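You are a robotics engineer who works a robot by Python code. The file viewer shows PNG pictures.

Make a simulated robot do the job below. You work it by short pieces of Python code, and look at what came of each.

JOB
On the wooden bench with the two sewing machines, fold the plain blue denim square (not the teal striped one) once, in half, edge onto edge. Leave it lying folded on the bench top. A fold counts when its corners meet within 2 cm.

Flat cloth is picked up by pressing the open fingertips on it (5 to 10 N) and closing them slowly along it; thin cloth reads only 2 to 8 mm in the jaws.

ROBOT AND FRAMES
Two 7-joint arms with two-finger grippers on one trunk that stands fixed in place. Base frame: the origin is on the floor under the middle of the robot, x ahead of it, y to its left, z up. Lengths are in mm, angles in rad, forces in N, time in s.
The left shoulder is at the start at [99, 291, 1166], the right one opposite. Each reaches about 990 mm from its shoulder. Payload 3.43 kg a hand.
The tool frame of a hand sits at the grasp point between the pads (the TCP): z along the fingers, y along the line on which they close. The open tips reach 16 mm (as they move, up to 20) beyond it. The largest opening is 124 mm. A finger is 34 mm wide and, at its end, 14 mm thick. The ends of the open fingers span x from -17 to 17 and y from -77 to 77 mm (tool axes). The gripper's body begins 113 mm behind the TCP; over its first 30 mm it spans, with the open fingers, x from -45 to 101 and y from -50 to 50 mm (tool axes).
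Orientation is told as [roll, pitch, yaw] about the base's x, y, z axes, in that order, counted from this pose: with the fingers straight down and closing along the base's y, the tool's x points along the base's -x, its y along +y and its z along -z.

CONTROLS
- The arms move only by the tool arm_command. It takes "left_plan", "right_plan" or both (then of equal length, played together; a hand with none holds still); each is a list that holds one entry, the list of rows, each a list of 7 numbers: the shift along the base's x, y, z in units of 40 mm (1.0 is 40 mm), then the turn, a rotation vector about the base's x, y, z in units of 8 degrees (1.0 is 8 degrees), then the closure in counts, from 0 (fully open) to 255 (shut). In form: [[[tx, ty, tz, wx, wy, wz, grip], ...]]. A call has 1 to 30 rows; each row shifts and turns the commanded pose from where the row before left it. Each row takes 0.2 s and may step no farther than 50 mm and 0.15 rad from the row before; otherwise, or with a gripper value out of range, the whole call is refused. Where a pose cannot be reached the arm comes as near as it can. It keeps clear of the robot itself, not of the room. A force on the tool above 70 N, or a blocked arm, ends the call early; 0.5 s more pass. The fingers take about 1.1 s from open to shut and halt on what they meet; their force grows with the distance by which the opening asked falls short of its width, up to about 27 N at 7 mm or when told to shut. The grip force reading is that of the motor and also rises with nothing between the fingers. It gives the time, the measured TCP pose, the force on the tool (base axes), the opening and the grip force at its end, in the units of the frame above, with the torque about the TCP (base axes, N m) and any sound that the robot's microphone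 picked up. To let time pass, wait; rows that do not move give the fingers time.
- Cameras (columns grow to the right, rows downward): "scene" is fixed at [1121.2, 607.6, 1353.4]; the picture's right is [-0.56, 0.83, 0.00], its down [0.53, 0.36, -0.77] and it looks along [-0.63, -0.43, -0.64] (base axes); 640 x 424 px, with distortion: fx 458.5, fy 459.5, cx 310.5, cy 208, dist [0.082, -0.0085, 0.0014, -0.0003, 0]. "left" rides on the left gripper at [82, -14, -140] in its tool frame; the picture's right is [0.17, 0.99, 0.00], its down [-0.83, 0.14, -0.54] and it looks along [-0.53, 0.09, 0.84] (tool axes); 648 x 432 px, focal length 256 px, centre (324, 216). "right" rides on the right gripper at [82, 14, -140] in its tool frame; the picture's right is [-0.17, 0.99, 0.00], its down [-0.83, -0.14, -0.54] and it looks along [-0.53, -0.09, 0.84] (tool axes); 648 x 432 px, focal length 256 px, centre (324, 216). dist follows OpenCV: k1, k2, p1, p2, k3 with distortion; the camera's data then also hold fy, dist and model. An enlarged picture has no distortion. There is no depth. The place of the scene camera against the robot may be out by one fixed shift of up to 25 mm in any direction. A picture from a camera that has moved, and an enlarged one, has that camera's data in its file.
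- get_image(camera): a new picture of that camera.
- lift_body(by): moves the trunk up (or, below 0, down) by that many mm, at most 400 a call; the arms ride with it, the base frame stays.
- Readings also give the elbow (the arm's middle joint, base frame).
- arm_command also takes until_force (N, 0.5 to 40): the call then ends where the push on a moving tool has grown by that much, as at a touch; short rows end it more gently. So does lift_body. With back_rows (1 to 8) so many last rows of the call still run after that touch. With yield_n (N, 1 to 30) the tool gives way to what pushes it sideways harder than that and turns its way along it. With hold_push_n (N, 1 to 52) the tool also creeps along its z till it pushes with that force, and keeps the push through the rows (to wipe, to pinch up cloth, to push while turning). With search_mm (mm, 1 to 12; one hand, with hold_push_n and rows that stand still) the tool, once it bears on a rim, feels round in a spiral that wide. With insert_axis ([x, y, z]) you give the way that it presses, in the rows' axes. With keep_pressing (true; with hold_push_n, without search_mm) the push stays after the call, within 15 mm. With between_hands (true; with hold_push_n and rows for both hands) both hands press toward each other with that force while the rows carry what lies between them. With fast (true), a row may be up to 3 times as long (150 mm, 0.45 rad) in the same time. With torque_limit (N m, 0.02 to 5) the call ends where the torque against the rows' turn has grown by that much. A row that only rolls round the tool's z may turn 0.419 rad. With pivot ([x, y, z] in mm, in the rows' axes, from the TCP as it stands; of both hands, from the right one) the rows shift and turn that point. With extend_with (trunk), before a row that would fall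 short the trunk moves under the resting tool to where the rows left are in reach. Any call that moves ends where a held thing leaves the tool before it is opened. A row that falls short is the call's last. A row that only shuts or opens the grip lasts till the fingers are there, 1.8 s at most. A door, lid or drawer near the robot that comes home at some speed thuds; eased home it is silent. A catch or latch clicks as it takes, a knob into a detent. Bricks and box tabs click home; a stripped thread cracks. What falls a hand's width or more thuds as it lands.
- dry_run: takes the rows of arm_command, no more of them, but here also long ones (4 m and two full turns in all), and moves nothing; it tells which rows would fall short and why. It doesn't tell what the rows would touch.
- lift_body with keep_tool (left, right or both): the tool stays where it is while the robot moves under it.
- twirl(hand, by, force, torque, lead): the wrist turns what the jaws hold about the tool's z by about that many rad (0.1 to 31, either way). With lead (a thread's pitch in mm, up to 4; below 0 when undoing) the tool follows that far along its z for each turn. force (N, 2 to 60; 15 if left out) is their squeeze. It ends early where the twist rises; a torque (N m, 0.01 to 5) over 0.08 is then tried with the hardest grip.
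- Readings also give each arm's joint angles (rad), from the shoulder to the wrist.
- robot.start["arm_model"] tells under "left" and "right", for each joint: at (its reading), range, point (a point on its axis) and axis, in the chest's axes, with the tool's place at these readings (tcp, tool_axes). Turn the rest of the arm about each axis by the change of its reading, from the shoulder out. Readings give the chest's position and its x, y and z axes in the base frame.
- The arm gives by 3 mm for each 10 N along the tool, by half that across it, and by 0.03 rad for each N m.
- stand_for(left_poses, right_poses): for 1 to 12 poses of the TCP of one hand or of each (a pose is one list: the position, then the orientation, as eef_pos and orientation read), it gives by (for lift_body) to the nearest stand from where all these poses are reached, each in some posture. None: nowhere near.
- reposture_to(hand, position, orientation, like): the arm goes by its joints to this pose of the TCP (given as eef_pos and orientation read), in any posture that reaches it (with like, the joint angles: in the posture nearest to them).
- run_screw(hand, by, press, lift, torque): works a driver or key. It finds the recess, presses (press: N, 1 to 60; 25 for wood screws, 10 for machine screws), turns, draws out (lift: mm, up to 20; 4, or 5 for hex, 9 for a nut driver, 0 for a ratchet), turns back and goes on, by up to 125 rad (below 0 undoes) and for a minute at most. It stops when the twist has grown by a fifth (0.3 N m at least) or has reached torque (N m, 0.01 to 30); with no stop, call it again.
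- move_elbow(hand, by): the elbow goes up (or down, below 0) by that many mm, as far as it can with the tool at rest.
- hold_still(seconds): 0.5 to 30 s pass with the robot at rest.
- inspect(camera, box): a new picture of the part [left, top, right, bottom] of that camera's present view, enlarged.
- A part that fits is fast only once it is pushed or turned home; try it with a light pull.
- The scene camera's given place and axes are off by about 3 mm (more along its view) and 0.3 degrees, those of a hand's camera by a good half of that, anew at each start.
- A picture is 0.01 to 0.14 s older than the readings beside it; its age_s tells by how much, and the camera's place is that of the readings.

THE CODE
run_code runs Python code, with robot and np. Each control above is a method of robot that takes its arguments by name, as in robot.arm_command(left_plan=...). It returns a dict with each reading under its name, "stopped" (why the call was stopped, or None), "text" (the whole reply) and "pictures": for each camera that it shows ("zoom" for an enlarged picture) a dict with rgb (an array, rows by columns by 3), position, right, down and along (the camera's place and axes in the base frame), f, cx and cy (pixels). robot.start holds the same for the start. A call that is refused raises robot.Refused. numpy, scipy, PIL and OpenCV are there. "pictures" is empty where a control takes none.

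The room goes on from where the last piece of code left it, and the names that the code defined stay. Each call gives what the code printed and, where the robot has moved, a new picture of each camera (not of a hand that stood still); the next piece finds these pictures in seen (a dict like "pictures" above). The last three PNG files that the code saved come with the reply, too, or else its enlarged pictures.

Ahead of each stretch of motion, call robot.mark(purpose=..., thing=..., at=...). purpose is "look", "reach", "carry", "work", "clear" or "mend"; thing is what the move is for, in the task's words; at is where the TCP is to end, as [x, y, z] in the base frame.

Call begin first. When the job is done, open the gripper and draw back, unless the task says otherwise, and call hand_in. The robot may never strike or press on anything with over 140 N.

Request:
begin()

```text
The code runs in /workdir/runs/start0.
time_s: 0.0
left_eef_pos: [552.4, 444.9, 1050.9]
left_orientation: [0.0, 0.002, 0.001]
left_ft_force: [0.2, 0.1, 0.6]
left_torque: [0.04, -0.01, 0.01]
left_finger_gap: 124.0
left_grip_force: 0.1
left_joint angles: [0.031, 2.386, 0.637, 1.745, -1.319, 0.623, 2.311]
left_elbow: [279.4, 542.1, 1396.6]
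right_eef_pos: [511.5, 1.6, 1049.7]
right_orientation: [0.002, -0.002, -0.001]
right_ft_force: [-0.1, 0.3, 0.6]
right_torque: [-0.03, 0.0, 0.03]
right_finger_gap: 124.0
right_grip_force: 0.0
right_joint angles: [2.96, 0.0, -1.965, 1.676, -1.086, 0.735, -3.011]
right_elbow: [381.3, -263.2, 1428.1]
trunk travel left (down, up): [-317.0, 274.0]
chest position: [83.6, 0.2, 1176.4]
chest axes: [[0.8204, 0.0002, -0.5718], [-0.0002, 1.0, 0.0], [0.5718, 0.0001, 0.8204]]
at 0 s; pictures: scene, right, left
```

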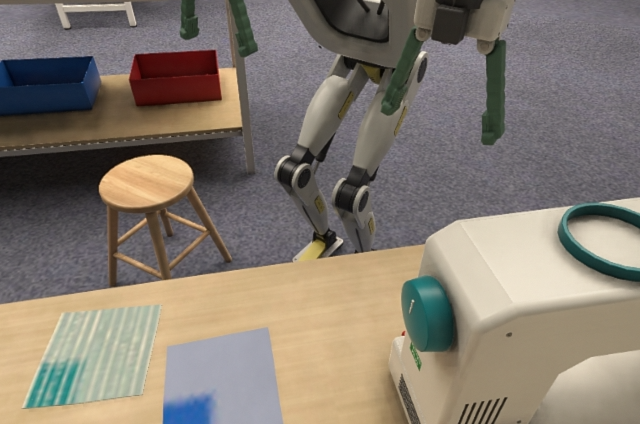

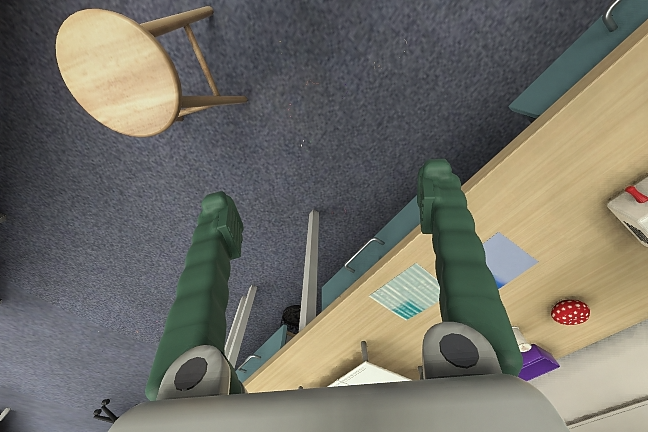

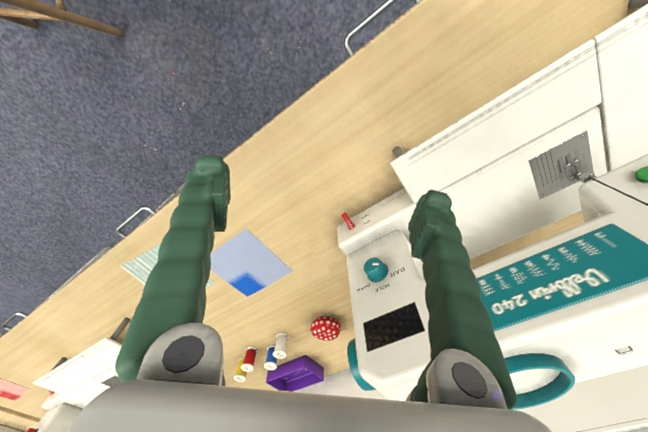

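```python
s=robot.start
print(s.keys())
for k,p in s['pictures'].items():
    print(k,{a:(np.round(b,4).tolist() if not isinstance(b,str) else b) for a,b in p.items() if a!='rgb'})
print(s['arm_model'])
from PIL import Image
for k,p in s['pictures'].items():
    Image.fromarray(p['rgb']).resize((p['rgb'].shape[1]*2,p['rgb'].shape[0]*2),Image.LANCZOS).save(f'start_{k}.png')
```

```text
dict_keys(['stopped', 'text', 'time_s', 'left_eef_pos', 'left_orientation', 'left_ft_force', 'left_torque', 'left_finger_gap', 'left_grip_force', 'left_joint angles', 'left_elbow', 'right_eef_pos', 'right_orientation', 'right_ft_force', 'right_torque', 'right_finger_gap', 'right_grip_force', 'right_joint angles', 'right_elbow', 'trunk travel left (down, up)', 'chest position', 'chest axes', 'pictures', 'arm_model'])
scene {'position': [1121.2, 607.6, 1353.4], 'right': [-0.5626, 0.8267, 0.0], 'down': [0.5316, 0.3618, -0.7659], 'along': [-0.6331, -0.4309, -0.643], 'f': 458.5, 'cx': 310.5, 'cy': 208.0, 'fy': 459.5, 'dist': [0.082, -0.0085, 0.0014, -0.0003, 0.0], 'model': 'radial', 'age_s': 0.085}
right {'position': [428.3, 14.6, 1189.1], 'right': [0.1667, 0.986, 0.0015], 'down': [0.8296, -0.1411, 0.5402], 'along': [0.5328, -0.0888, -0.8415], 'f': 256.2, 'cx': 324.0, 'cy': 216.0, 'age_s': 0.029}
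left {'position': [471.0, 430.0, 1190.2], 'right': [-0.1666, 0.9861, -0.0001], 'down': [0.8301, 0.1404, 0.5398], 'along': [0.5322, 0.0898, -0.8418], 'f': 256.2, 'cx': 324.0, 'cy': 216.0, 'age_s': 0.044}
{'left': {'at': [0.03124, 2.38569, 0.6367, 1.74603, -1.31947, 0.62273, 2.31099], 'range': [[-1.15192, 2.96706], [-0.40143, 2.56563], [-2.56563, 2.56563], [0.03491, 2.51327], [-1.46608, 1.46608], [-2.00713, 2.00713], [-3.00197, 3.00197]], 'point': [[20.0, 216.1, 0.0], [20.0, 291.0, 0.0], [17.4, 370.2, 84.0], [36.7, 541.0, 293.8], [255.6, 410.3, 401.4], [318.8, 444.9, 366.0], [350.2, 444.9, 320.9]], 'axis': [[0.0, -1.0, 0.0], [0.9995, 0.0, 0.0312], [0.0227, -0.6859, -0.7273], [0.6115, 0.5851, -0.5327], [-0.1156, -0.6, -0.7916], [-0.6061, 0.674, -0.4223], [-0.5717, -0.0001, 0.8204]], 'slides': [False, False, False, False, False, False, False], 'tcp': [458.8, 444.9, 165.0], 'tool_axes': [[-0.8204, -0.0006, -0.5717], [-0.0005, 1.0, -0.0002], [0.5717, 0.0001, -0.8204]]}, 'right': {'at': [2.96008, 0.00017, -1.96542, 1.67482, -1.08594, 0.73478, -3.00999], 'range': [[-1.15192, 2.96706], [-0.40143, 2.56563], [-2.56563, 2.56563], [0.03491, 2.51327], [-1.46608, 1.46608], [-2.00713, 2.00713], [-3.00197, 3.00197]], 'point': [[20.0, -216.0, 0.0], [20.0, -291.0, 0.0], [40.8, -291.0, 113.5], [101.6, -261.4, 376.2], [206.9, -5.9, 360.4], [284.8, 1.2, 342.1], [316.3, 1.2, 297.1]], 'axis': [[0.0, -1.0, 0.0], [0.9836, 0.0, -0.1806], [0.1806, -0.0001, 0.9836], [-0.9079, 0.3845, 0.1668], [0.2189, 0.0957, 0.971], [-0.107, 0.9915, -0.0736], [0.5729, 0.001, -0.8196]], 'slides': [False, False, False, False, False, False, False], 'tcp': [425.1, 1.4, 141.3], 'tool_axes': [[-0.8196, 0.0014, -0.5729], [0.0006, 1.0, 0.0016], [0.5729, 0.001, -0.8196]]}}
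at 0 s; pictures: start_scene.png, start_right.png, start_left.png
```

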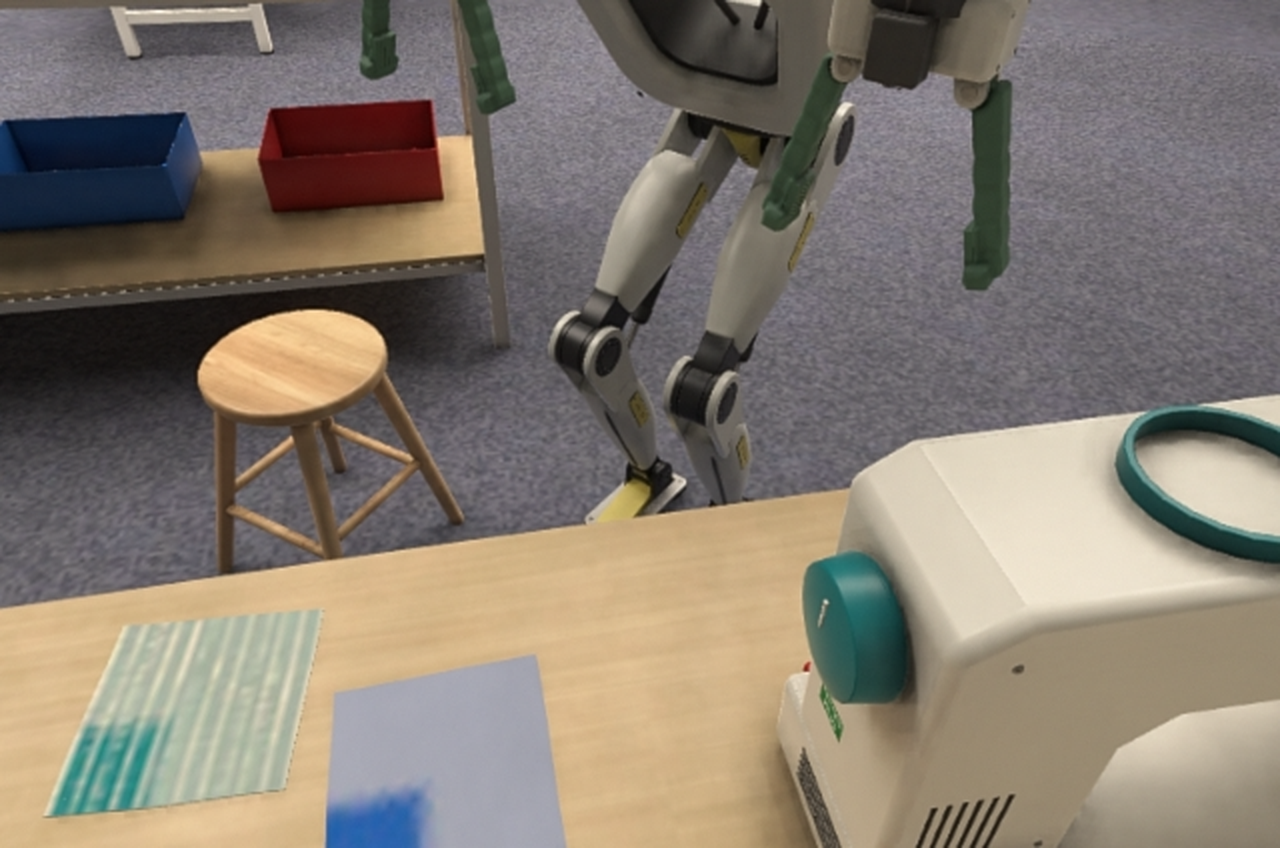

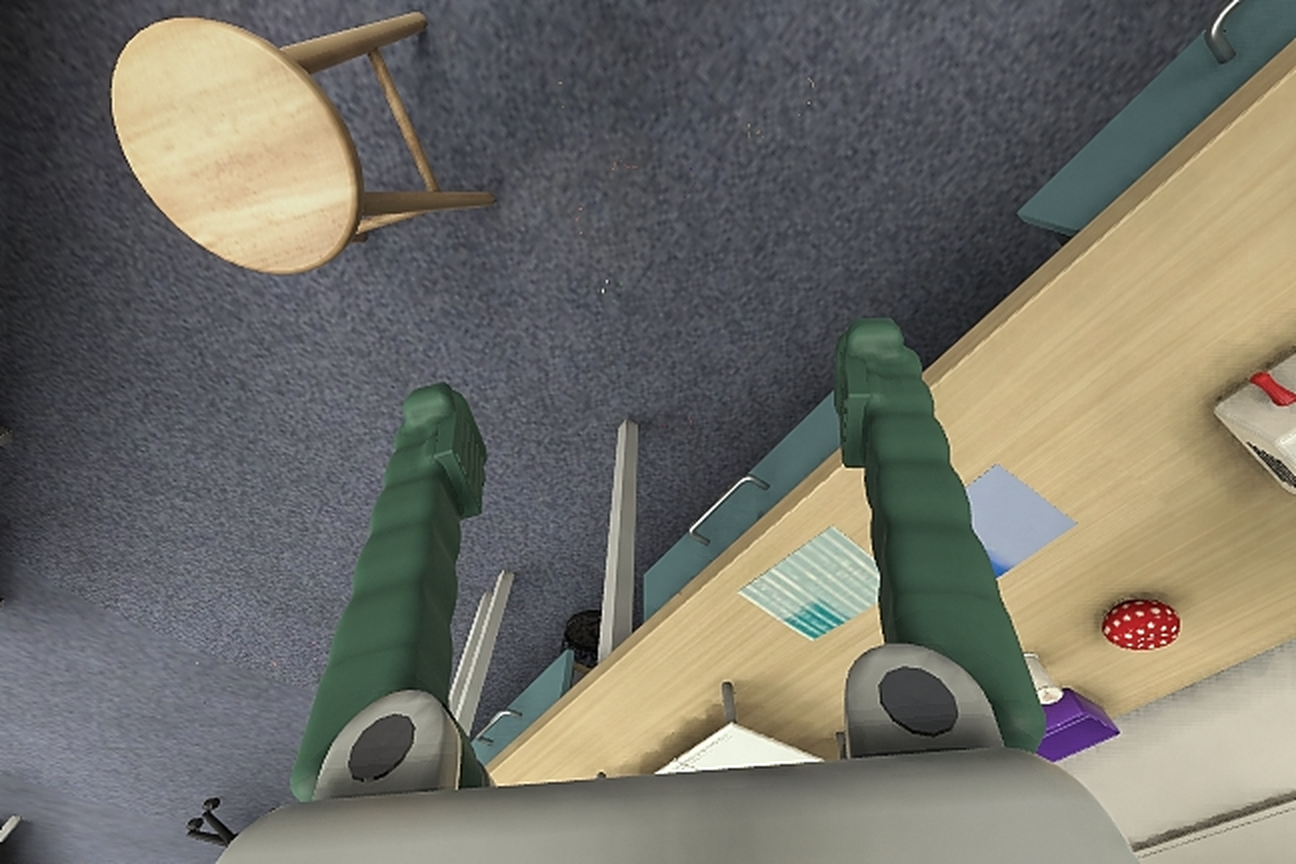

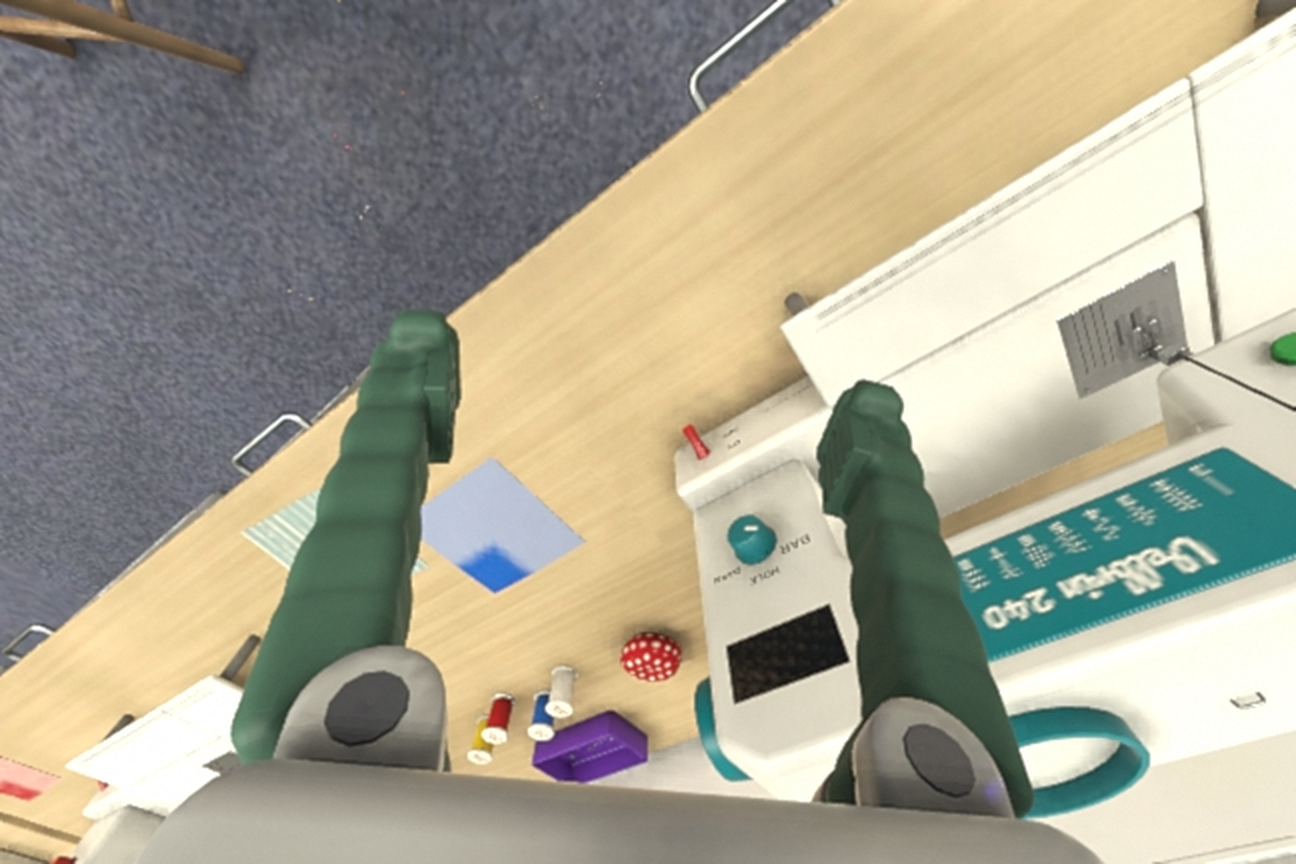

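```python
Z={}
for cam,box in [('left',[190,210,310,310]),('right',[440,210,560,310]),('scene',[130,300,310,424])]:
    r=robot.inspect(camera=cam,box=box)
    p=r['pictures']['zoom']; Z[cam]=p
    print(cam,p['rgb'].shape,{a:(np.round(b,4).tolist() if not isinstance(b,str) else b) for a,b in p.items() if a!='rgb'})
    Image.fromarray(p['rgb']).save(f'z_{cam}.png')
```

```text
left (432, 648, 3) {'position': [471.0, 430.0, 1190.2], 'right': [-0.1666, 0.9861, -0.0001], 'down': [0.8301, 0.1404, 0.5398], 'along': [0.5322, 0.0898, -0.8418], 'f': 1106.6, 'cx': 643.7, 'cy': 25.9, 'age_s': 0.044}
right (432, 648, 3) {'position': [428.3, 14.6, 1189.1], 'right': [0.1667, 0.986, 0.0015], 'down': [0.8296, -0.1411, 0.5402], 'along': [0.5328, -0.0888, -0.8415], 'f': 1106.6, 'cx': -436.3, 'cy': 25.9, 'age_s': 0.029}
scene (422, 640, 3) {'position': [1121.2, 607.6, 1353.4], 'right': [-0.5626, 0.8267, 0.0], 'down': [0.5316, 0.3618, -0.7659], 'along': [-0.6331, -0.4309, -0.643], 'f': 1596.5, 'cx': 630.0, 'cy': -314.3, 'age_s': 0.085}
at 0 s; pictures: z_left.png, z_right.png, z_scene.png
```

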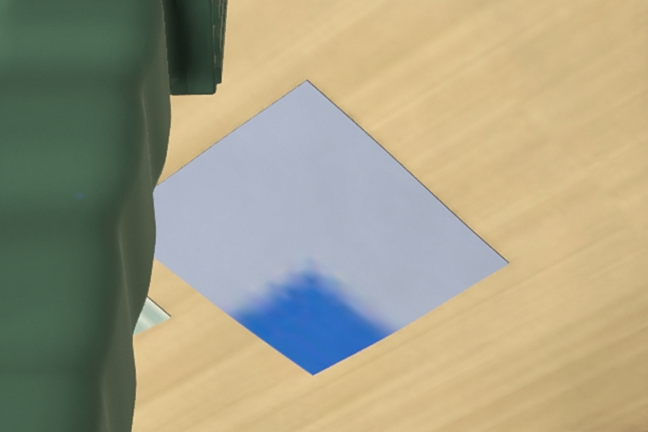

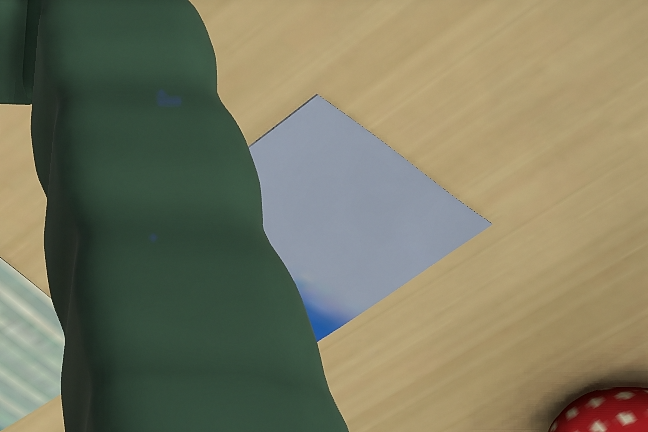

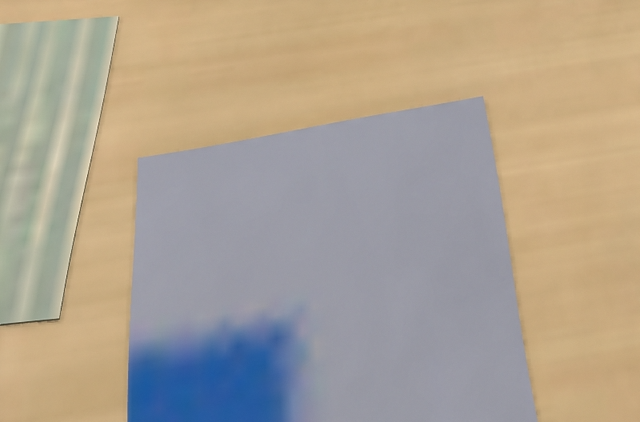

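```python
def ray(p,u,v):
    x=(u-p['cx'])/p['f']; y=(v-p['cy'])/p.get('fy',p['f'])
    if 'dist' in p and p['dist'] is not None:
        import cv2
        K=np.array([[p['f'],0,p['cx']],[0,p['fy'],p['cy']],[0,0,1]])
        x,y=cv2.undistortPoints(np.array([[[u,v]]],float),K,np.array(p['dist'],float))[0,0]
    d=np.array(p['along'])+x*np.array(p['right'])+y*np.array(p['down'])
    return np.array(p['position'],float),d/np.linalg.norm(d)
def tri(rs):
    A=np.zeros((3,3));b=np.zeros(3)
    for o,d in rs:
        M=np.eye(3)-np.outer(d,d);A+=M;b+=M@o
    X=np.linalg.solve(A,b)
    return X,[float(np.linalg.norm(np.cross(X-o,d))) for o,d in rs]
def onz(p,u,v,z):
    o,d=ray(p,u,v);return o+d*(z-o[2])/d[2]
def proj(p,X):
    v=np.array(X,float)-np.array(p['position'])
    x=v@np.array(p['right'])/(v@np.array(p['along']));y=v@np.array(p['down'])/(v@np.array(p['along']))
    if 'dist' in p and p['dist'] is not None:
        k1,k2,p1,p2,k3=p['dist'];r2=x*x+y*y;c=1+k1*r2+k2*r2*r2
        x,y=x*c+2*p1*x*y+p2*(r2+2*x*x),y*c+p1*(r2+2*y*y)+2*p2*x*y
    return np.array([p['cx']+p['f']*x,p['cy']+p.get('fy',p['f'])*y])
np.set_printoptions(precision=1,suppress=True)
print('A',tri([ray(Z['left'],307.5,80),ray(Z['right'],318,94.5)]))
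print('B',tri([ray(Z['left'],509,262.5),ray(Z['right'],491.5,223.5)]))
print('A3',tri([ray(Z['left'],307.5,80),ray(Z['right'],318,94.5),ray(Z['scene'],483.5,96.5)]))
for z in (730,740,750,760,770):
    print(z,[onz(Z['left'],*q,z) for q in [(307.5,80),(509,262.5),(313,375)]],[onz(Z['scene'],*q,z) for q in [(483.5,96.5),(138.5,157.5)]])
```

```text
A (array([802. , 322.2, 757.1]), [0.09483720561035254, 0.09483720561041376])
B (array([906.9, 429.9, 755.9]), [0.39572750355509817, 0.3957275035548439])
A3 (array([803.6, 319.5, 757.3]), [2.8034115330157405, 3.135889686914401, 5.686117954268465])
730 [array([822.8, 315.5, 730. ]), array([933.5, 429.9, 730. ]), array([1049.3,  319.9,  730. ])] [array([791.2, 300.6, 730. ]), array([904.1, 192.8, 730. ])]
740 [array([815.2, 318. , 740. ]), array([923.4, 429.9, 740. ]), array([1036.8,  322.3,  740. ])] [array([796.5, 305.6, 740. ]), array([907.5, 199.4, 740. ])]
750 [array([807.6, 320.4, 750. ]), array([913.4, 429.9, 750. ]), array([1024.2,  324.7,  750. ])] [array([801.8, 310.5, 750. ]), array([911. , 206.1, 750. ])]
760 [array([799.9, 322.9, 760. ]), array([903.3, 429.9, 760. ]), array([1011.6,  327.1,  760. ])] [array([807.1, 315.4, 760. ]), array([914.5, 212.7, 760. ])]
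770 [array([792.3, 325.4, 770. ]), array([893.3, 429.9, 770. ]), array([999.1, 329.5, 770. ])] [array([812.4, 320.3, 770. ]), array([918. , 219.4, 770. ])]
at 0 s; pictures: none, as the robot has not moved
```

```python
P=s['pictures'];L=P['left'];R=P['right'];S=P['scene']
ZB=756
print('bench edge L',[onz(L,u/2,v/2,ZB) for u,v in [(850,0),(450,315),(100,600)]])
print('bench edge S',[onz(S,u/2,v/2,ZB) for u,v in [(0,608),(850,489)]])
print('teal S',[onz(S,u/2,v/2,ZB) for u,v in [(123,626),(324,610),(286,790),(46,817)]])
print('pincushion',tri([ray(L,651/2,656/2),ray(R,1141/2,624/2)]))
print('switch',tri([ray(L,688/2,429/2),ray(R,1258/2,378/2)]))
print('mach corner',tri([ray(L,677/2,457/2),ray(R,1216/2,407/2)]), tri([ray(L,679/2,495/2),ray(S,780/2,720/2)]))
print('wheel',tri([ray(L,700/2,720/2),ray(S,822/2,615/2)]))
for z in (1000,1030,1060):
    print(z,'top',[onz(S,u/2,v/2,z) for u,v in [(915,442),(1025,608),(1280,397),(1280,580)]])
print('ring',tri([ray(L,1060/2,760/2),ray(S,1235/2,485/2)]))
print('spools',[onz(L,u/2,v/2,ZB) for u,v in [(563,675),(543,700),(503,700)]])
for nm,pos in [('AB',(854,376)),('BC',(962,378)),('CD',(964,272)),('DA',(856,270))]:
    for yaw in (0.8,-0.77,0.8-np.pi,-0.77+np.pi):
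        try:
            r=robot.stand_for(left_poses=[[pos[0],pos[1],772,0,0,yaw]])
            print(nm,round(yaw,2),r['text'])
        except Exception as e: print(nm,yaw,e)
```

```text
bench edge L [array([392.9, 550.6, 756. ]), array([654.1, 284.5, 756. ]), array([1112.8, -170.2,  756. ])]
bench edge S [array([1001.9,  -65.6,  756. ]), array([500.5, 440.3, 756. ])]
teal S [array([961.3,  28.9, 756. ]), array([866.3, 146.1, 756. ]), array([981.6, 240.4, 756. ]), array([1075.9,  125.7,  756. ])]
pincushion (array([1078.7,  536.8,  777.2]), [1.001413527262732, 1.001413527262981])
switch (array([717.7, 509.5, 785.5]), [0.3163971510099372, 0.3163971510099838])
mach corner (array([761.3, 509.2, 766.4]), [2.0219280293195028, 2.0219280293193655]) (array([780.3, 507.7, 807.6]), [4.74813768942261, 4.748137689422752])
wheel (array([833.7, 529.6, 991.3]), [0.2681274958881852, 0.26812749588828705])
1000 top [array([ 697.2,  523.6, 1000. ]), array([ 782.,  608., 1000.]), array([ 538.6,  683.5, 1000. ]), array([ 696. ,  700.1, 1000. ])]
1030 top [array([ 733.2,  530.8, 1030. ]), array([ 810.8,  607.9, 1030. ]), array([ 588.1,  677. , 1030. ]), array([ 732.1,  692.3, 1030. ])]
1060 top [array([ 769.2,  537.9, 1060. ]), array([ 839.6,  607.9, 1060. ]), array([ 637.5,  670.6, 1060. ]), array([ 768.2,  684.4, 1060. ])]
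ring (array([ 708. ,  669.2, 1060.1]), [8.193587939105111, 8.193587939104997])
spools [array([1177.8,  424.7,  756. ]), array([1247.5,  399.9,  756. ]), array([1257.6,  340.1,  756. ])]
AB 0.8 by: None
AB -0.77 by: None
AB -2.34 by: None
AB 2.37 by: None
BC 0.8 by: None
BC -0.77 by: None
BC -2.34 by: None
BC 2.37 by: None
CD 0.8 by: None
CD -0.77 by: None
CD -2.34 by: None
CD 2.37 by: None
DA 0.8 by: -200.0
DA -0.77 by: -200.0
DA -2.34 by: -200.0
DA 2.37 by: -200.0
at 0 s; pictures: scene
```

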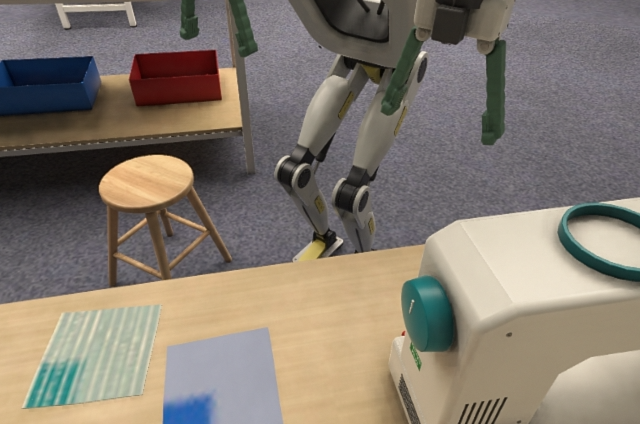

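```python
from scipy.spatial.transform import Rotation as Rot
R0=np.diag([-1.,1,-1])
def ori2R(o): return Rot.from_euler('xyz',o).as_matrix()@R0
def R2ori(Rm): return Rot.from_matrix(Rm@R0.T).as_euler('xyz')
def mkR(yaw,lean=0,leandir=(-1,0)):
    # hand (wrist) leans toward leandir by lean degrees
    d=np.array([leandir[0],leandir[1],0.]);d/=np.linalg.norm(d)
    ax=np.cross([0,0,1.],d)
    return Rot.from_rotvec(ax*np.radians(lean)).as_matrix()@ori2R([0,0,yaw])
def sf(pos,Rm,hand='left'):
    r=robot.stand_for(**{hand+'_poses':[list(map(float,pos))+list(map(float,R2ori(Rm)))]})
    return r.get('by')
import time
t=time.time()
for y in (150,220,290,360):
    print(y,[(x,sf((x,y,774),mkR(0.8))) for x in (760,800,830,850,860,870,880,900)])
print(time.time()-t)
for nm,pos in [('BC',(962,378,774)),('CD',(964,272,774))]:
    for ld in [(-1,0),(-.7,-.7),(-.7,.7)]:
        print(nm,ld,[(l,sf(pos,mkR(0.8,l,ld))) for l in (10,20,25,30,35,40,50)])
print(time.time()-t)
```

```text
150 [(760, -100.0), (800, -100.0), (830, -200.0), (850, -300.0), (860, None), (870, None), (880, None), (900, None)]
220 [(760, -200.0), (800, -200.0), (830, -200.0), (850, -200.0), (860, -300.0), (870, None), (880, None), (900, None)]
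290 [(760, -100.0), (800, -200.0), (830, None), (850, -200.0), (860, None), (870, None), (880, None), (900, None)]
360 [(760, -200.0), (800, -200.0), (830, None), (850, -200.0), (860, -300.0), (870, None), (880, None), (900, None)]
3.244124174118042
BC (-1, 0) [(10, None), (20, None), (25, -300.0), (30, -300.0), (35, -300.0), (40, -300.0), (50, -300.0)]
BC (-0.7, -0.7) [(10, None), (20, None), (25, None), (30, None), (35, -300.0), (40, -300.0), (50, -300.0)]
BC (-0.7, 0.7) [(10, None), (20, None), (25, None), (30, None), (35, None), (40, None), (50, -300.0)]
CD (-1, 0) [(10, None), (20, None), (25, -300.0), (30, -300.0), (35, -300.0), (40, -300.0), (50, -300.0)]
CD (-0.7, -0.7) [(10, None), (20, None), (25, None), (30, None), (35, -300.0), (40, -300.0), (50, -300.0)]
CD (-0.7, 0.7) [(10, None), (20, None), (25, None), (30, None), (35, -300.0), (40, -300.0), (50, -300.0)]
7.54006290435791
at 0 s; pictures: scene
```

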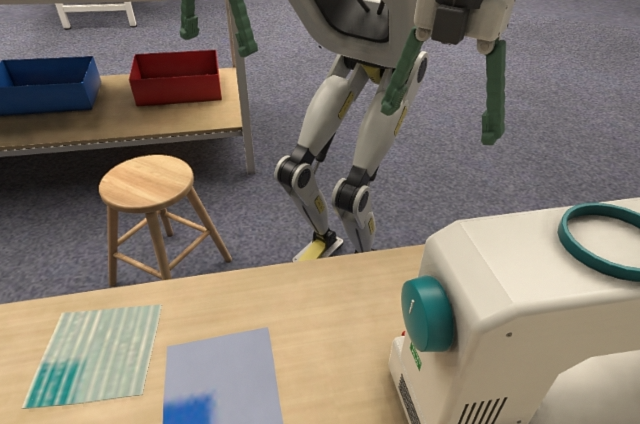

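```python
for i,(cam,box) in enumerate([('scene',[360,0,540,160]),('right',[180,170,270,280]),('scene',[160,0,280,70])]):
    r=robot.inspect(camera=cam,box=box)
    Image.fromarray(r['pictures']['zoom']['rgb']).save(f'f_{i}.png')
```

```text
at 0 s; pictures: f_0.png, f_1.png, f_2.png
```

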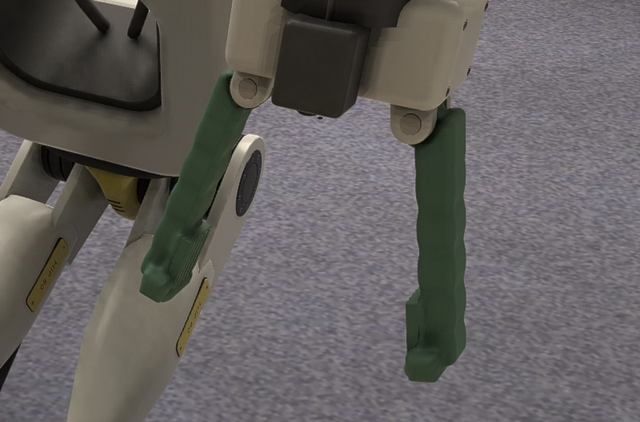

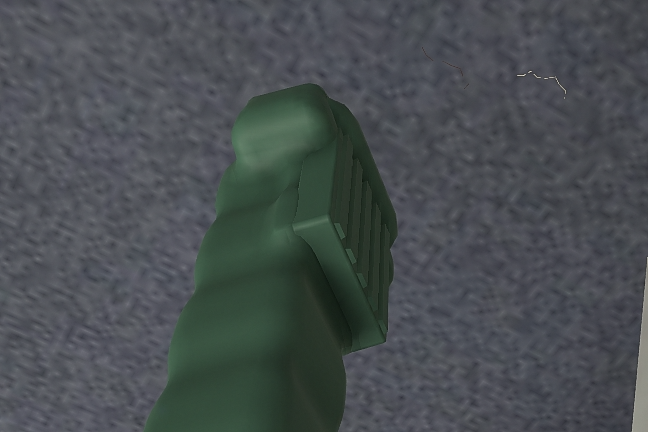

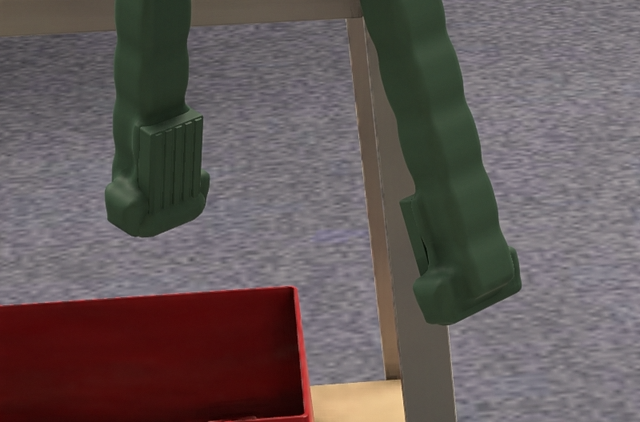

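```python
A=np.array([802.5,322.1,756.5]);B=np.array([906.8,429.9,756.5]);C=onz(Z['left'],313,375,756.5);D=A+C-B
print(A,B,C,D,np.linalg.norm(A-B),np.linalg.norm(C-B))
W=((B-A)+(C-D));W/=np.linalg.norm(W);U=np.array([W[1],-W[0],0]);ZV=np.array([0,0,1.])
print(W.round(3).tolist(),U.round(3).tolist())
print('stool',tri([ray(R,118,72),ray(S,146,181)]))
YAW=np.arctan2(W[1],W[0])-np.pi
def handR(lean,tilt=0):
    Rm=mkR(YAW,lean,-W[:2])
    ax=np.cross(ZV,-U)
    return Rot.from_rotvec(ax*np.radians(tilt)).as_matrix()@Rm
def rows_from(p0,Rc,poses):
    rows=[];p=np.array(p0,float)
    for (q,Rq,g) in poses:
        d=(np.array(q)-p)/40; w=Rot.from_matrix(Rq@Rc.T).as_rotvec()/np.radians(8)
        rows.append([*map(float,d),*map(float,w),float(g)]);p=np.array(q,float);Rc=Rq
    return rows
def ease(n):
    t=np.arange(1,n+1)/n
    return 0.5*t+0.5*(0.5-0.5*np.cos(np.pi*t))
def slerp(Ra,Rb,t): return Rot.from_rotvec(Rot.from_matrix(Rb@Ra.T).as_rotvec()*t).as_matrix()@Ra
mid=(C+D)/2
for lean in (33,36,40,44):
    Rg=handR(lean)
    tip=mid-22*U
    tcp=tip-Rg[:,2]*18-Rg[:,0]*(-10)
    Re=handR(lean,40); tcpe=mid-115*U+ZV*10-Re[:,2]*18+Re[:,0]*10
    r=robot.stand_for(left_poses=[list(map(float,tcp))+list(map(float,R2ori(Rg))),list(map(float,tcpe))+list(map(float,R2ori(Re)))])
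    print(lean,tcp,tcpe,r['text'])
Rg=handR(40);print(Rg.round(2).tolist())
p0=np.array(s['left_eef_pos']);Rs=ori2R(s['left_orientation'])
p1=np.array([895,235,1125.])
poses=[(p0+(p1-p0)*t,slerp(Rs,Rg,t),round(203*t)) for t in ease(24)]
rows=rows_from(p0,Rs,poses)
print(np.abs(np.linalg.norm(np.array(rows)[:,3:6],axis=1)).max()*np.radians(8))
r=robot.dry_run(left_plan=[rows]);print(r['text'])
```

```text
[802.5 322.1 756.5] [906.8 429.9 756.5] [1016.   326.3  756.5] [911.7 218.5 756.5] 149.99776665004043 150.57151015092816
[0.695, 0.719, 0.0] [0.719, -0.695, 0.0]
stool (array([ 390.3, -542.4,  415.1]), [14.875888391178137, 14.875888391178078])
33 [947.1 286.7 777. ] [870.8 360.5 782.2] by: -300.0
36 [946.3 285.9 776.9] [870.1 359.7 782.2] by: -300.0
40 [945.4 284.9 776.7] [869.2 358.6 782. ] by: -300.0
44 [944.4 283.9 776.4] [868.4 357.4 781.7] by: -300.0
[[0.53, 0.72, 0.45], [0.55, -0.7, 0.46], [0.64, 0.0, -0.77]]
0.12784520139335748
left hand would fall short: row 5, 6, 7, 8, 9, 10, 11, 12, 13, 14, 15, 16, 17, 18, 19, 20, 21, 22, 23, 24 (row 5: joint 2, 5 at its end (1 is at the shoulder); short by 7.0 mm and 0.035 rad; another posture of the arm reaches the last pose; with extend_with the robot looks for a place from which the rows are in reach)
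at 0 s; pictures: scene
```

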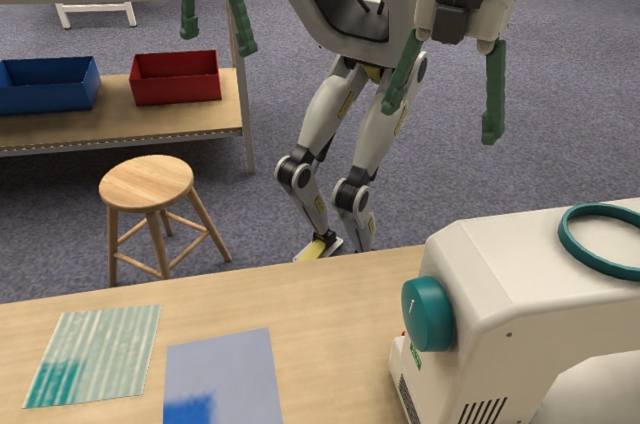

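```python
from scipy.optimize import least_squares
AM=s['arm_model']['left']
q0=np.array(AM['at']);lim=np.array(AM['range']);PT=np.array(AM['point']);AX=np.array(AM['axis']);AX/=np.linalg.norm(AX,axis=1)[:,None]
T0=np.array(AM['tcp']);TR0=np.array(AM['tool_axes']).T
def chest(r): return np.array(r['chest position']),np.array(r['chest axes']).T
def rodr(a,t):
    K=np.array([[0,-a[2],a[1]],[a[2],0,-a[0]],[-a[1],a[0],0]]);return np.eye(3)+np.sin(t)*K+(1-np.cos(t))*K@K
def fk(q,ch):
    Rm=np.eye(3);t=np.zeros(3);pts=[]
    for i in range(7):
        pts.append(ch[0]+ch[1]@(Rm@PT[i]+t))
        Ri=rodr(AX[i],q[i]-q0[i]);ti=PT[i]-Ri@PT[i]
        t=Rm@ti+t;Rm=Rm@Ri
    return ch[0]+ch[1]@(Rm@T0+t),ch[1]@Rm@TR0,np.array(pts)
ch0=chest(s)
p,Rm,pts=fk(q0,ch0);print(p,Rm.round(2).tolist());print(pts)
def ik(pos,Rt,ch,qi,w=0.3,margin=0.03):
    def f(q):
        p,Rm,_=fk(q,ch)
        return np.r_[p-pos,300*Rot.from_matrix(Rm@Rt.T).as_rotvec(),w*(q-qi)]
    r=least_squares(f,np.clip(qi,lim[:,0]+margin+1e-3,lim[:,1]-margin-1e-3),bounds=(lim[:,0]+margin,lim[:,1]-margin),max_nfev=60)
    return r.x,np.linalg.norm(r.fun[:6])
rng=np.random.default_rng(0)
def sols(pos,Rt,ch,n=40):
    out=[]
    for i in range(n):
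        q,e=ik(pos,Rt,ch,rng.uniform(lim[:,0],lim[:,1]),w=0.01)
        if e<1: out.append(q)
    return out
np.set_printoptions(precision=2,suppress=True,linewidth=160)
for q in sorted(sols(p1,Rg,ch0),key=lambda q:q[0]): print(q,fk(q,ch0)[2][3].round())
```

```text
[ 554.3  445.2 1049.4] [[-1.0, -0.0, -0.0], [-0.0, 1.0, 0.0], [0.0, 0.0, -1.0]]
[[ 100.   216.3 1165. ]
 [  99.9  291.2 1165. ]
 [ 145.8  370.4 1235.4]
 [ 281.6  541.2 1396.4]
 [ 522.7  410.6 1359.6]
 [ 554.3  445.2 1294.4]
 [ 554.3  445.2 1239.4]]
[ 2.12 -0.07 -0.59  0.65  0.02 -1.75 -2.13] [ 484.  247. 1170.]
[ 2.12 -0.07 -0.59  0.65 -0.01 -1.75 -2.11] [ 484.  248. 1171.]
[ 2.13 -0.1  -0.66  0.6   0.35 -1.73 -2.41] [ 482.  235. 1173.]
[ 2.14 -0.06 -0.53  0.63 -0.25 -1.74 -1.9 ] [ 484.  250. 1178.]
[ 2.19 -0.18 -0.66  0.42  0.68 -1.65 -2.71] [ 475.  205. 1193.]
[ 2.23 -0.22 -0.6   0.3   0.76 -1.57 -2.79] [ 469.  188. 1209.]
[ 2.32 -0.29 -0.47  0.08  0.77 -1.42 -2.81] [ 457.  167. 1245.]
[ 2.39 -0.14 -0.62  0.13 -0.78 -1.45 -1.4 ] [ 465.  220. 1269.]
[ 2.47 -0.2   2.44  0.07  0.77  1.31  1.73] [ 472.  235. 1250.]
[ 2.47 -0.2   2.44  0.07  0.77  1.31  1.73] [ 472.  235. 1250.]
[ 2.47 -0.2   2.44  0.07  0.77  1.31  1.73] [ 472.  235. 1251.]
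[ 2.56 -0.29  2.36  0.32  0.75  1.15  1.7 ] [ 457.  202. 1282.]
[ 2.62 -0.36  2.41  0.51  0.57  1.08  1.52] [ 443.  175. 1299.]
[ 2.63 -0.37  2.43  0.54  0.51  1.08  1.47] [ 441.  171. 1302.]
at 0 s; pictures: none, as the robot has not moved
```

```python
def segd(p,a,b):
    t=np.clip((p-a)@(b-a)/((b-a)@(b-a)),0,1);return np.linalg.norm(p-a-t*(b-a))
def uw(p): return np.array([p@U,p@W,p[2]])
for tgt in [p1,np.array([800,260,1100.]),np.array([700,300,1100.]),np.array([600,300,1100.])]:
    print('target',tgt)
    ss=sols(tgt,Rg,ch0,60)
    res=[]
    for q in ss:
        path=[fk(q0+(q-q0)*t,ch0) for t in np.linspace(0,1,21)]
        dev=max(segd(x[0],p0,tgt) for x in path);zmin=min(x[0][2] for x in path)
        res.append((dev,zmin,q))
    res.sort(key=lambda x:x[0])
    for d,z,q in res[:5]: print(round(d),round(z),q,fk(q,ch0)[2][3].round())
    if res:
        q=res[0][2]
        print([fk(q0+(q-q0)*t,ch0)[0].round().tolist() for t in np.linspace(0,1,9)])
```

```text
target [ 895.  235. 1125.]
450 851 [ 2.23 -0.08 -0.49  0.47 -0.63 -1.67 -1.56] [ 481.  247. 1211.]
450 851 [ 2.22 -0.08 -0.49  0.47 -0.62 -1.68 -1.57] [ 481.  247. 1210.]
451 817 [ 2.35 -0.12 -0.58  0.21 -0.79 -1.51 -1.4 ] [ 470.  229. 1257.]
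451 817 [ 2.35 -0.12 -0.58  0.21 -0.79 -1.51 -1.4 ] [ 470.  228. 1257.]
457 802 [ 2.41 -0.16 -0.64  0.07 -0.77 -1.41 -1.41] [ 461.  213. 1277.]
[[554.0, 445.0, 1049.0], [608.0, 611.0, 1115.0], [608.0, 771.0, 1117.0], [611.0, 867.0, 1038.0], [665.0, 862.0, 926.0], [767.0, 757.0, 855.0], [868.0, 586.0, 872.0], [919.0, 400.0, 973.0], [895.0, 235.0, 1125.0]]
target [ 800.  260. 1100.]
291 774 [ 2.76  0.03 -2.23  1.04 -1.44  0.12  0.1 ] [ 432.  276. 1361.]
291 774 [ 2.76  0.03 -2.23  1.04 -1.44  0.12  0.1 ] [ 432.  276. 1361.]
291 774 [ 2.76  0.03 -2.23  1.04 -1.44  0.12  0.1 ] [ 432.  276. 1361.]
291 774 [ 2.77  0.02 -2.24  1.05 -1.43  0.13  0.1 ] [ 431.  275. 1362.]
293 774 [ 2.78  0.02 -2.26  1.05 -1.42  0.15  0.11] [ 430.  274. 1364.]
[[554.0, 445.0, 1049.0], [511.0, 598.0, 1047.0], [471.0, 654.0, 961.0], [487.0, 604.0, 852.0], [544.0, 483.0, 784.0], [606.0, 351.0, 776.0], [664.0, 265.0, 815.0], [734.0, 243.0, 909.0], [800.0, 260.0, 1100.0]]
target [ 700.  300. 1100.]
target [ 600.  300. 1100.]
at 0 s; pictures: none, as the robot has not moved
```

```python
def chest_guess(pitch,xs,zs):
    Rm=Rot.from_euler('y',pitch,degrees=True).as_matrix()
    return np.array([xs,0,zs])-Rm@np.array([20,0,0]),Rm
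Rg=handR(38);Re=handR(38,38)
tg=mid-22*U-Rg[:,2]*18+Rg[:,0]*10;te=mid-115*U+ZV*10-Re[:,2]*18+Re[:,0]*10
for pitch in (35,48):
    ch=chest_guess(pitch,135,870)
    print('pitch',pitch)
    for q in sorted(sols(tg,Rg,ch,40),key=lambda q:q[2])[::3]:
        qq=q.copy();emax=0
        for t in np.linspace(0,1,9)[1:]:
            qq,e=ik(tg+(te-tg)*t+ZV*50*np.sin(np.pi*t),slerp(Rg,Re,t),ch,qq,w=2);emax=max(emax,e)
        print(q,fk(q,ch)[2][3].round(),'->',qq,fk(qq,ch)[2][3].round(),round(emax,1))
```

```text
pitch 35
[ 2.35 -0.08 -0.69  0.06 -0.75 -1.3  -1.45] [508. 240. 958.] -> [ 1.68  0.01  0.37  1.47 -1.44 -1.73 -1.09] [486. 305. 710.] 0.1
[ 2.33 -0.07 -0.67  0.11 -0.77 -1.33 -1.44] [510. 246. 951.] -> [ 1.68  0.01  0.37  1.47 -1.44 -1.73 -1.09] [486. 305. 710.] 0.1
[ 2.05 -0.01 -0.57  0.63  0.19 -1.66 -2.31] [520. 268. 848.] -> [ 1.52  0.14 -0.11  1.64  0.38 -1.66 -2.43] [457. 340. 662.] 0.0
[ 2.06  0.01 -0.53  0.64 -0.12 -1.66 -2.05] [520. 277. 851.] -> [ 1.51  0.1   0.02  1.65 -0.05 -1.65 -2.12] [455. 330. 658.] 0.0
[ 2.07  0.01 -0.52  0.63 -0.21 -1.66 -1.96] [521. 279. 855.] -> [ 1.52  0.09  0.06  1.65 -0.19 -1.65 -2.02] [456. 328. 658.] 0.0
[ 2.49 -0.24  2.31  0.37  0.71  1.03  1.63] [503. 222. 966.] -> [ 1.85 -0.37  0.52  1.43  1.44 -0.99  2.25] [489. 166. 779.] 23.3
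[ 2.41 -0.13  2.38  0.09  0.76  1.2   1.7 ] [515. 262. 933.] -> [ 2.49  0.02  1.4   0.06  1.27 -0.09  2.55] [499. 332. 991.] 118.8
[ 2.58 -0.31  2.54  0.62  0.26  0.99  1.22] [487. 190. 991.] -> [ 2.94 -0.36  2.5   1.63  0.5  -0.14  1.34] [ 419.  172. 1102.] 4.6
pitch 48
[ 2.56 -0.07 -0.68  0.1  -0.76 -1.32 -1.44] [509. 244. 953.] -> [ 1.9   0.01  0.37  1.47 -1.44 -1.73 -1.09] [486. 305. 710.] 0.1
[ 2.28  0.   -0.54  0.65 -0.02 -1.67 -2.14] [520. 275. 849.] -> [ 1.74  0.11 -0.02  1.65  0.09 -1.65 -2.22] [455. 334. 658.] 0.0
[ 2.63 -0.13  2.38  0.09  0.76  1.19  1.7 ] [515. 262. 933.] -> [ 2.72  0.02  1.4   0.06  1.27 -0.09  2.55] [499. 332. 991.] 118.8
at 0 s; pictures: none, as the robot has not moved
```

```python
from scipy.optimize import minimize
def pathinfo(qa,qb,ch,n=13):
    P_=[fk(qa+(qb-qa)*t,ch) for t in np.linspace(0,1,n)]
    a,b=P_[0][0],P_[-1][0]
    dev=max(segd(x[0],a,b) for x in P_);sink=min(a[2],b[2])-min(x[0][2] for x in P_)
    return dev,sink,P_
def cost(q,goal):
    dev,sink,P_=pathinfo(q0,q,ch0,9)
    e=P_[-1]
    return max(0,dev-180)*5+max(0,sink-35)*5+np.linalg.norm(e[0]-goal)+60*np.linalg.norm(Rot.from_matrix(e[1]@Rg.T).as_rotvec())
bl=lim.copy();bl[:,0]+=0.15;bl[:,1]-=0.15;bl[1,1]=1.3
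t=time.time();res=[]
for i in range(10):
    qi=np.array([2.3,0.5,-1.5,1.2,-0.8,-0.3,0.0])+rng.normal(0,0.5,7)
    r=minimize(cost,np.clip(qi,bl[:,0],bl[:,1]),args=(p1,),method='SLSQP',bounds=bl,options={'maxiter':40})
    dev,sink,P_=pathinfo(q0,r.x,ch0,21)
    print(round(r.fun),r.x,round(dev),round(sink),P_[-1][0].round(),P_[-1][1][:,2],P_[-1][2][3].round())
    if time.time()-t>40:break
```

```text
271 [ 1.36  0.95 -0.65  1.62 -0.45 -0.02 -1.13] 183 36 [808. 337. 985.] [ 0.82 -0.54 -0.21] [ 282.  594. 1008.]
135 [ 1.4   0.55 -0.36  1.49 -0.41  0.02 -1.59] 181 35 [ 865.  248. 1137.] [ 0.79 -0.57  0.22] [358. 484. 952.]
135 [ 1.41  0.58 -0.42  1.49 -0.36  0.05 -1.55] 181 35 [ 864.  247. 1137.] [ 0.79 -0.57  0.23] [357. 491. 958.]
141 [ 1.58  0.77 -0.64  1.61 -0.45 -0.13 -1.13] 180 35 [ 847.  251. 1139.] [ 0.82 -0.57  0.  ] [ 353.  546. 1024.]
135 [ 1.45  0.58 -0.37  1.45 -0.51  0.07 -1.49] 181 36 [ 862.  244. 1135.] [ 0.76 -0.63  0.18] [364. 491. 967.]
170 [ 1.59  0.85 -0.62  1.67 -0.53 -0.22 -0.53] 181 27 [ 836.  292. 1136.] [ 0.87 -0.49 -0.08] [ 337.  569. 1039.]
135 [ 1.36  0.45 -0.24  1.45 -0.44  0.07 -1.81] 181 34 [ 868.  246. 1137.] [ 0.78 -0.55  0.3 ] [361. 452. 930.]
137 [ 1.58  0.71 -0.59  1.46 -0.5   0.09 -1.21] 181 35 [ 856.  242. 1136.] [ 0.74 -0.67  0.06] [ 366.  528. 1015.]
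124 [ 1.17 -0.15  0.06  1.61 -0.04 -0.17 -2.85] 181 34 [ 865.  247. 1132.] [ 0.91 -0.01  0.41] [329. 234. 860.]
137 [ 1.64  0.73 -0.62  1.46 -0.58  0.08 -1.16] 181 35 [ 853.  240. 1138.] [ 0.73 -0.69 -0.01] [ 370.  533. 1033.]
at 0 s; pictures: none, as the robot has not moved
```

```python
print([uw(x).round() for x in [np.array([761,509,766.]),np.array([834,530,991.]),np.array([717.7,509.5,785.5]),np.array([751,534,1045.]),np.array([613,674,1045.]),np.array([708,669,1060.])]])
for z in (800,830,860): print(z,[uw(onz(L,u/2,v/2,z)).round() for u,v in [(782,325),(1190,78),(1296,15)]])
for z in (950,1000,1050): print(z,[uw(onz(L,u/2,v/2,z)).round() for u,v in [(1160,375),(1296,310),(1225,447)]])
boxes=[(np.array([-300,880,700.]),np.array([235,1100,1075.])),(np.array([-400,730,700.]),np.array([160,1100,860.])),(np.array([-2000,655,0.]),np.array([2000,1400,756.]))]
def bd(p):
    x=uw(p);return min(np.linalg.norm(np.maximum(0,np.maximum(a-x,x-b))) for a,b in boxes)
def clear(x):
    p,Rm,pts=x
    c=[bd(p+Rm@np.array(v,float)) for v in [(0,77,16),(0,-77,16),(101,40,-113),(101,-40,-113),(-45,50,-113),(-45,-50,-113),(101,0,-170)]]
    c+= [bd(pts[3]+(pts[4]-pts[3])*t)-55 for t in (0,.5,1)]+[bd(pts[5])-50]
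    return min(c)
def cost2(q,goal,qa):
    dev,sink,P_=pathinfo(qa,q,ch0,11)
    e=P_[-1]
    cl=min(clear(x) for x in P_)
    return max(0,dev-180)*5+max(0,sink-35)*5+max(0,90-cl)*5+np.linalg.norm(e[0]-goal)+80*np.linalg.norm(Rot.from_matrix(e[1]@Rg.T).as_rotvec())
t=time.time();res=[]
for i in range(12):
    qi=np.array([1.7,0.7,-.8,1.6,-0.5,-0.1,-1.0])+rng.normal(0,0.4,7)
    r=minimize(cost2,np.clip(qi,bl[:,0],bl[:,1]),args=(p1,q0),method='SLSQP',bounds=bl,options={'maxiter':40})
    dev,sink,P_=pathinfo(q0,r.x,ch0,21);res.append((r.fun,r.x))
    print(round(r.fun),r.x,round(dev),round(sink),round(min(clear(x) for x in P_)),P_[-1][0].round(),P_[-1][1][:,2],P_[-1][2][3].round())
    if time.time()-t>45:break
qb=min(res,key=lambda x:x[0])[1]
for x in pathinfo(q0,qb,ch0,11)[2]: print(x[0].round(),uw(x[0]).round(),x[1][:,2],x[2][3].round(),round(clear(x)))
```

```text
[array([193., 895., 766.]), array([231., 961., 991.]), array([162., 865., 786.]), array([ 168.,  906., 1045.]), array([ -28.,  911., 1045.]), array([  44.,  973., 1060.])]
800 [array([ 42., 820., 800.]), array([-242.,  827.,  800.]), array([-297.,  829.,  800.])]
830 [array([ 41., 806., 830.]), array([-220.,  812.,  830.]), array([-271.,  814.,  830.])]
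860 [array([ 41., 792., 860.]), array([-199.,  798.,  860.]), array([-245.,  800.,  860.])]
950 [array([-104.,  890.,  950.]), array([-163.,  890.,  950.]), array([-127.,  963.,  950.])]
1000 [array([ -74.,  837., 1000.]), array([-121.,  837., 1000.]), array([ -92.,  895., 1000.])]
1050 [array([ -44.,  784., 1050.]), array([ -79.,  784., 1050.]), array([ -58.,  827., 1050.])]
617 [ 1.43  0.59 -0.36  1.54 -0.51 -0.07 -1.49] 180 36 0 [ 858.  246. 1138.] [ 0.81 -0.58  0.13] [360. 495. 965.]
441 [ 0.37  1.3   0.53  2.36 -0.62 -0.06 -0.41] 44 36 89 [ 577.  341. 1098.] [ 0.79 -0.57 -0.24] [ 106.  666. 1074.]
485 [ 0.44  1.24  0.39  2.1  -0.6   0.39  0.32] 34 31 90 [ 580.  358. 1075.] [ 0.61 -0.77 -0.16] [ 110.  659. 1047.]
451 [ 0.16  1.3   0.72  2.35 -0.52 -0.   -0.57] 57 35 92 [ 574.  355. 1123.] [ 0.8  -0.57 -0.16] [  86.  668. 1080.]
493 [ 0.66  0.98  0.15  2.01 -0.53  0.6   0.04] 39 35 90 [ 578.  310. 1090.] [ 0.46 -0.87  0.18] [142. 614. 957.]
445 [ 0.29  1.3   0.62  2.36 -0.61 -0.04 -0.5 ] 47 35 90 [ 574.  348. 1104.] [ 0.79 -0.56 -0.23] [  98.  667. 1076.]
482 [ 1.13  1.23  0.29  2.31 -1.28  0.25  0.19] 63 0 90 [ 528.  330. 1137.] [ 0.61 -0.65 -0.46] [ 187.  657. 1076.]
443 [ 0.31  1.3   0.7   2.35 -0.7  -0.09 -0.52] 35 21 89 [ 582.  378. 1128.] [ 0.84 -0.48 -0.23] [  99.  668. 1079.]
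482 [ 2.82  0.82 -1.52  2.29 -1.32  0.35  1.35] 143 35 90 [ 497.  185. 1102.] [ 0.32 -0.3  -0.9 ] [ 328.  551. 1336.]
446 [ 0.36  1.3   0.5   2.36 -0.52 -0.07 -0.17] 49 35 89 [ 581.  334. 1115.] [ 0.8  -0.58 -0.16] [ 105.  666. 1073.]
[ 554.  445. 1049.] [  89.  705. 1049.] [-0.  0. -1.] [ 282.  541. 1396.] 119
[ 556.  452. 1037.] [  85.  712. 1037.] [ 0.08 -0.07 -0.99] [ 259.  572. 1377.] 100
[ 558.  453. 1027.] [  86.  714. 1027.] [ 0.17 -0.14 -0.98] [ 236.  599. 1355.] 90
[ 562.  449. 1019.] [  92.  713. 1019.] [ 0.26 -0.21 -0.94] [ 214.  622. 1328.] 90
[ 566.  439. 1014.] [ 101.  709. 1014.] [ 0.35 -0.28 -0.9 ] [ 192.  642. 1298.] 99
[ 570.  425. 1015.] [ 114.  702. 1015.] [ 0.44 -0.35 -0.83] [ 172.  657. 1265.] 90
[ 574.  409. 1020.] [ 128.  693. 1020.] [ 0.52 -0.42 -0.74] [ 154.  668. 1229.] 90
[ 578.  391. 1031.] [ 143.  683. 1031.] [ 0.6  -0.48 -0.64] [ 138.  674. 1192.] 103
[ 580.  373. 1048.] [ 157.  671. 1048.] [ 0.68 -0.52 -0.52] [ 125.  676. 1153.] 124
[ 580.  356. 1071.] [ 169.  659. 1071.] [ 0.74 -0.55 -0.38] [ 114.  674. 1113.] 131
[ 577.  341. 1098.] [ 178.  646. 1098.] [ 0.79 -0.57 -0.24] [ 106.  666. 1074.] 153
at 0 s; pictures: none, as the robot has not moved
```

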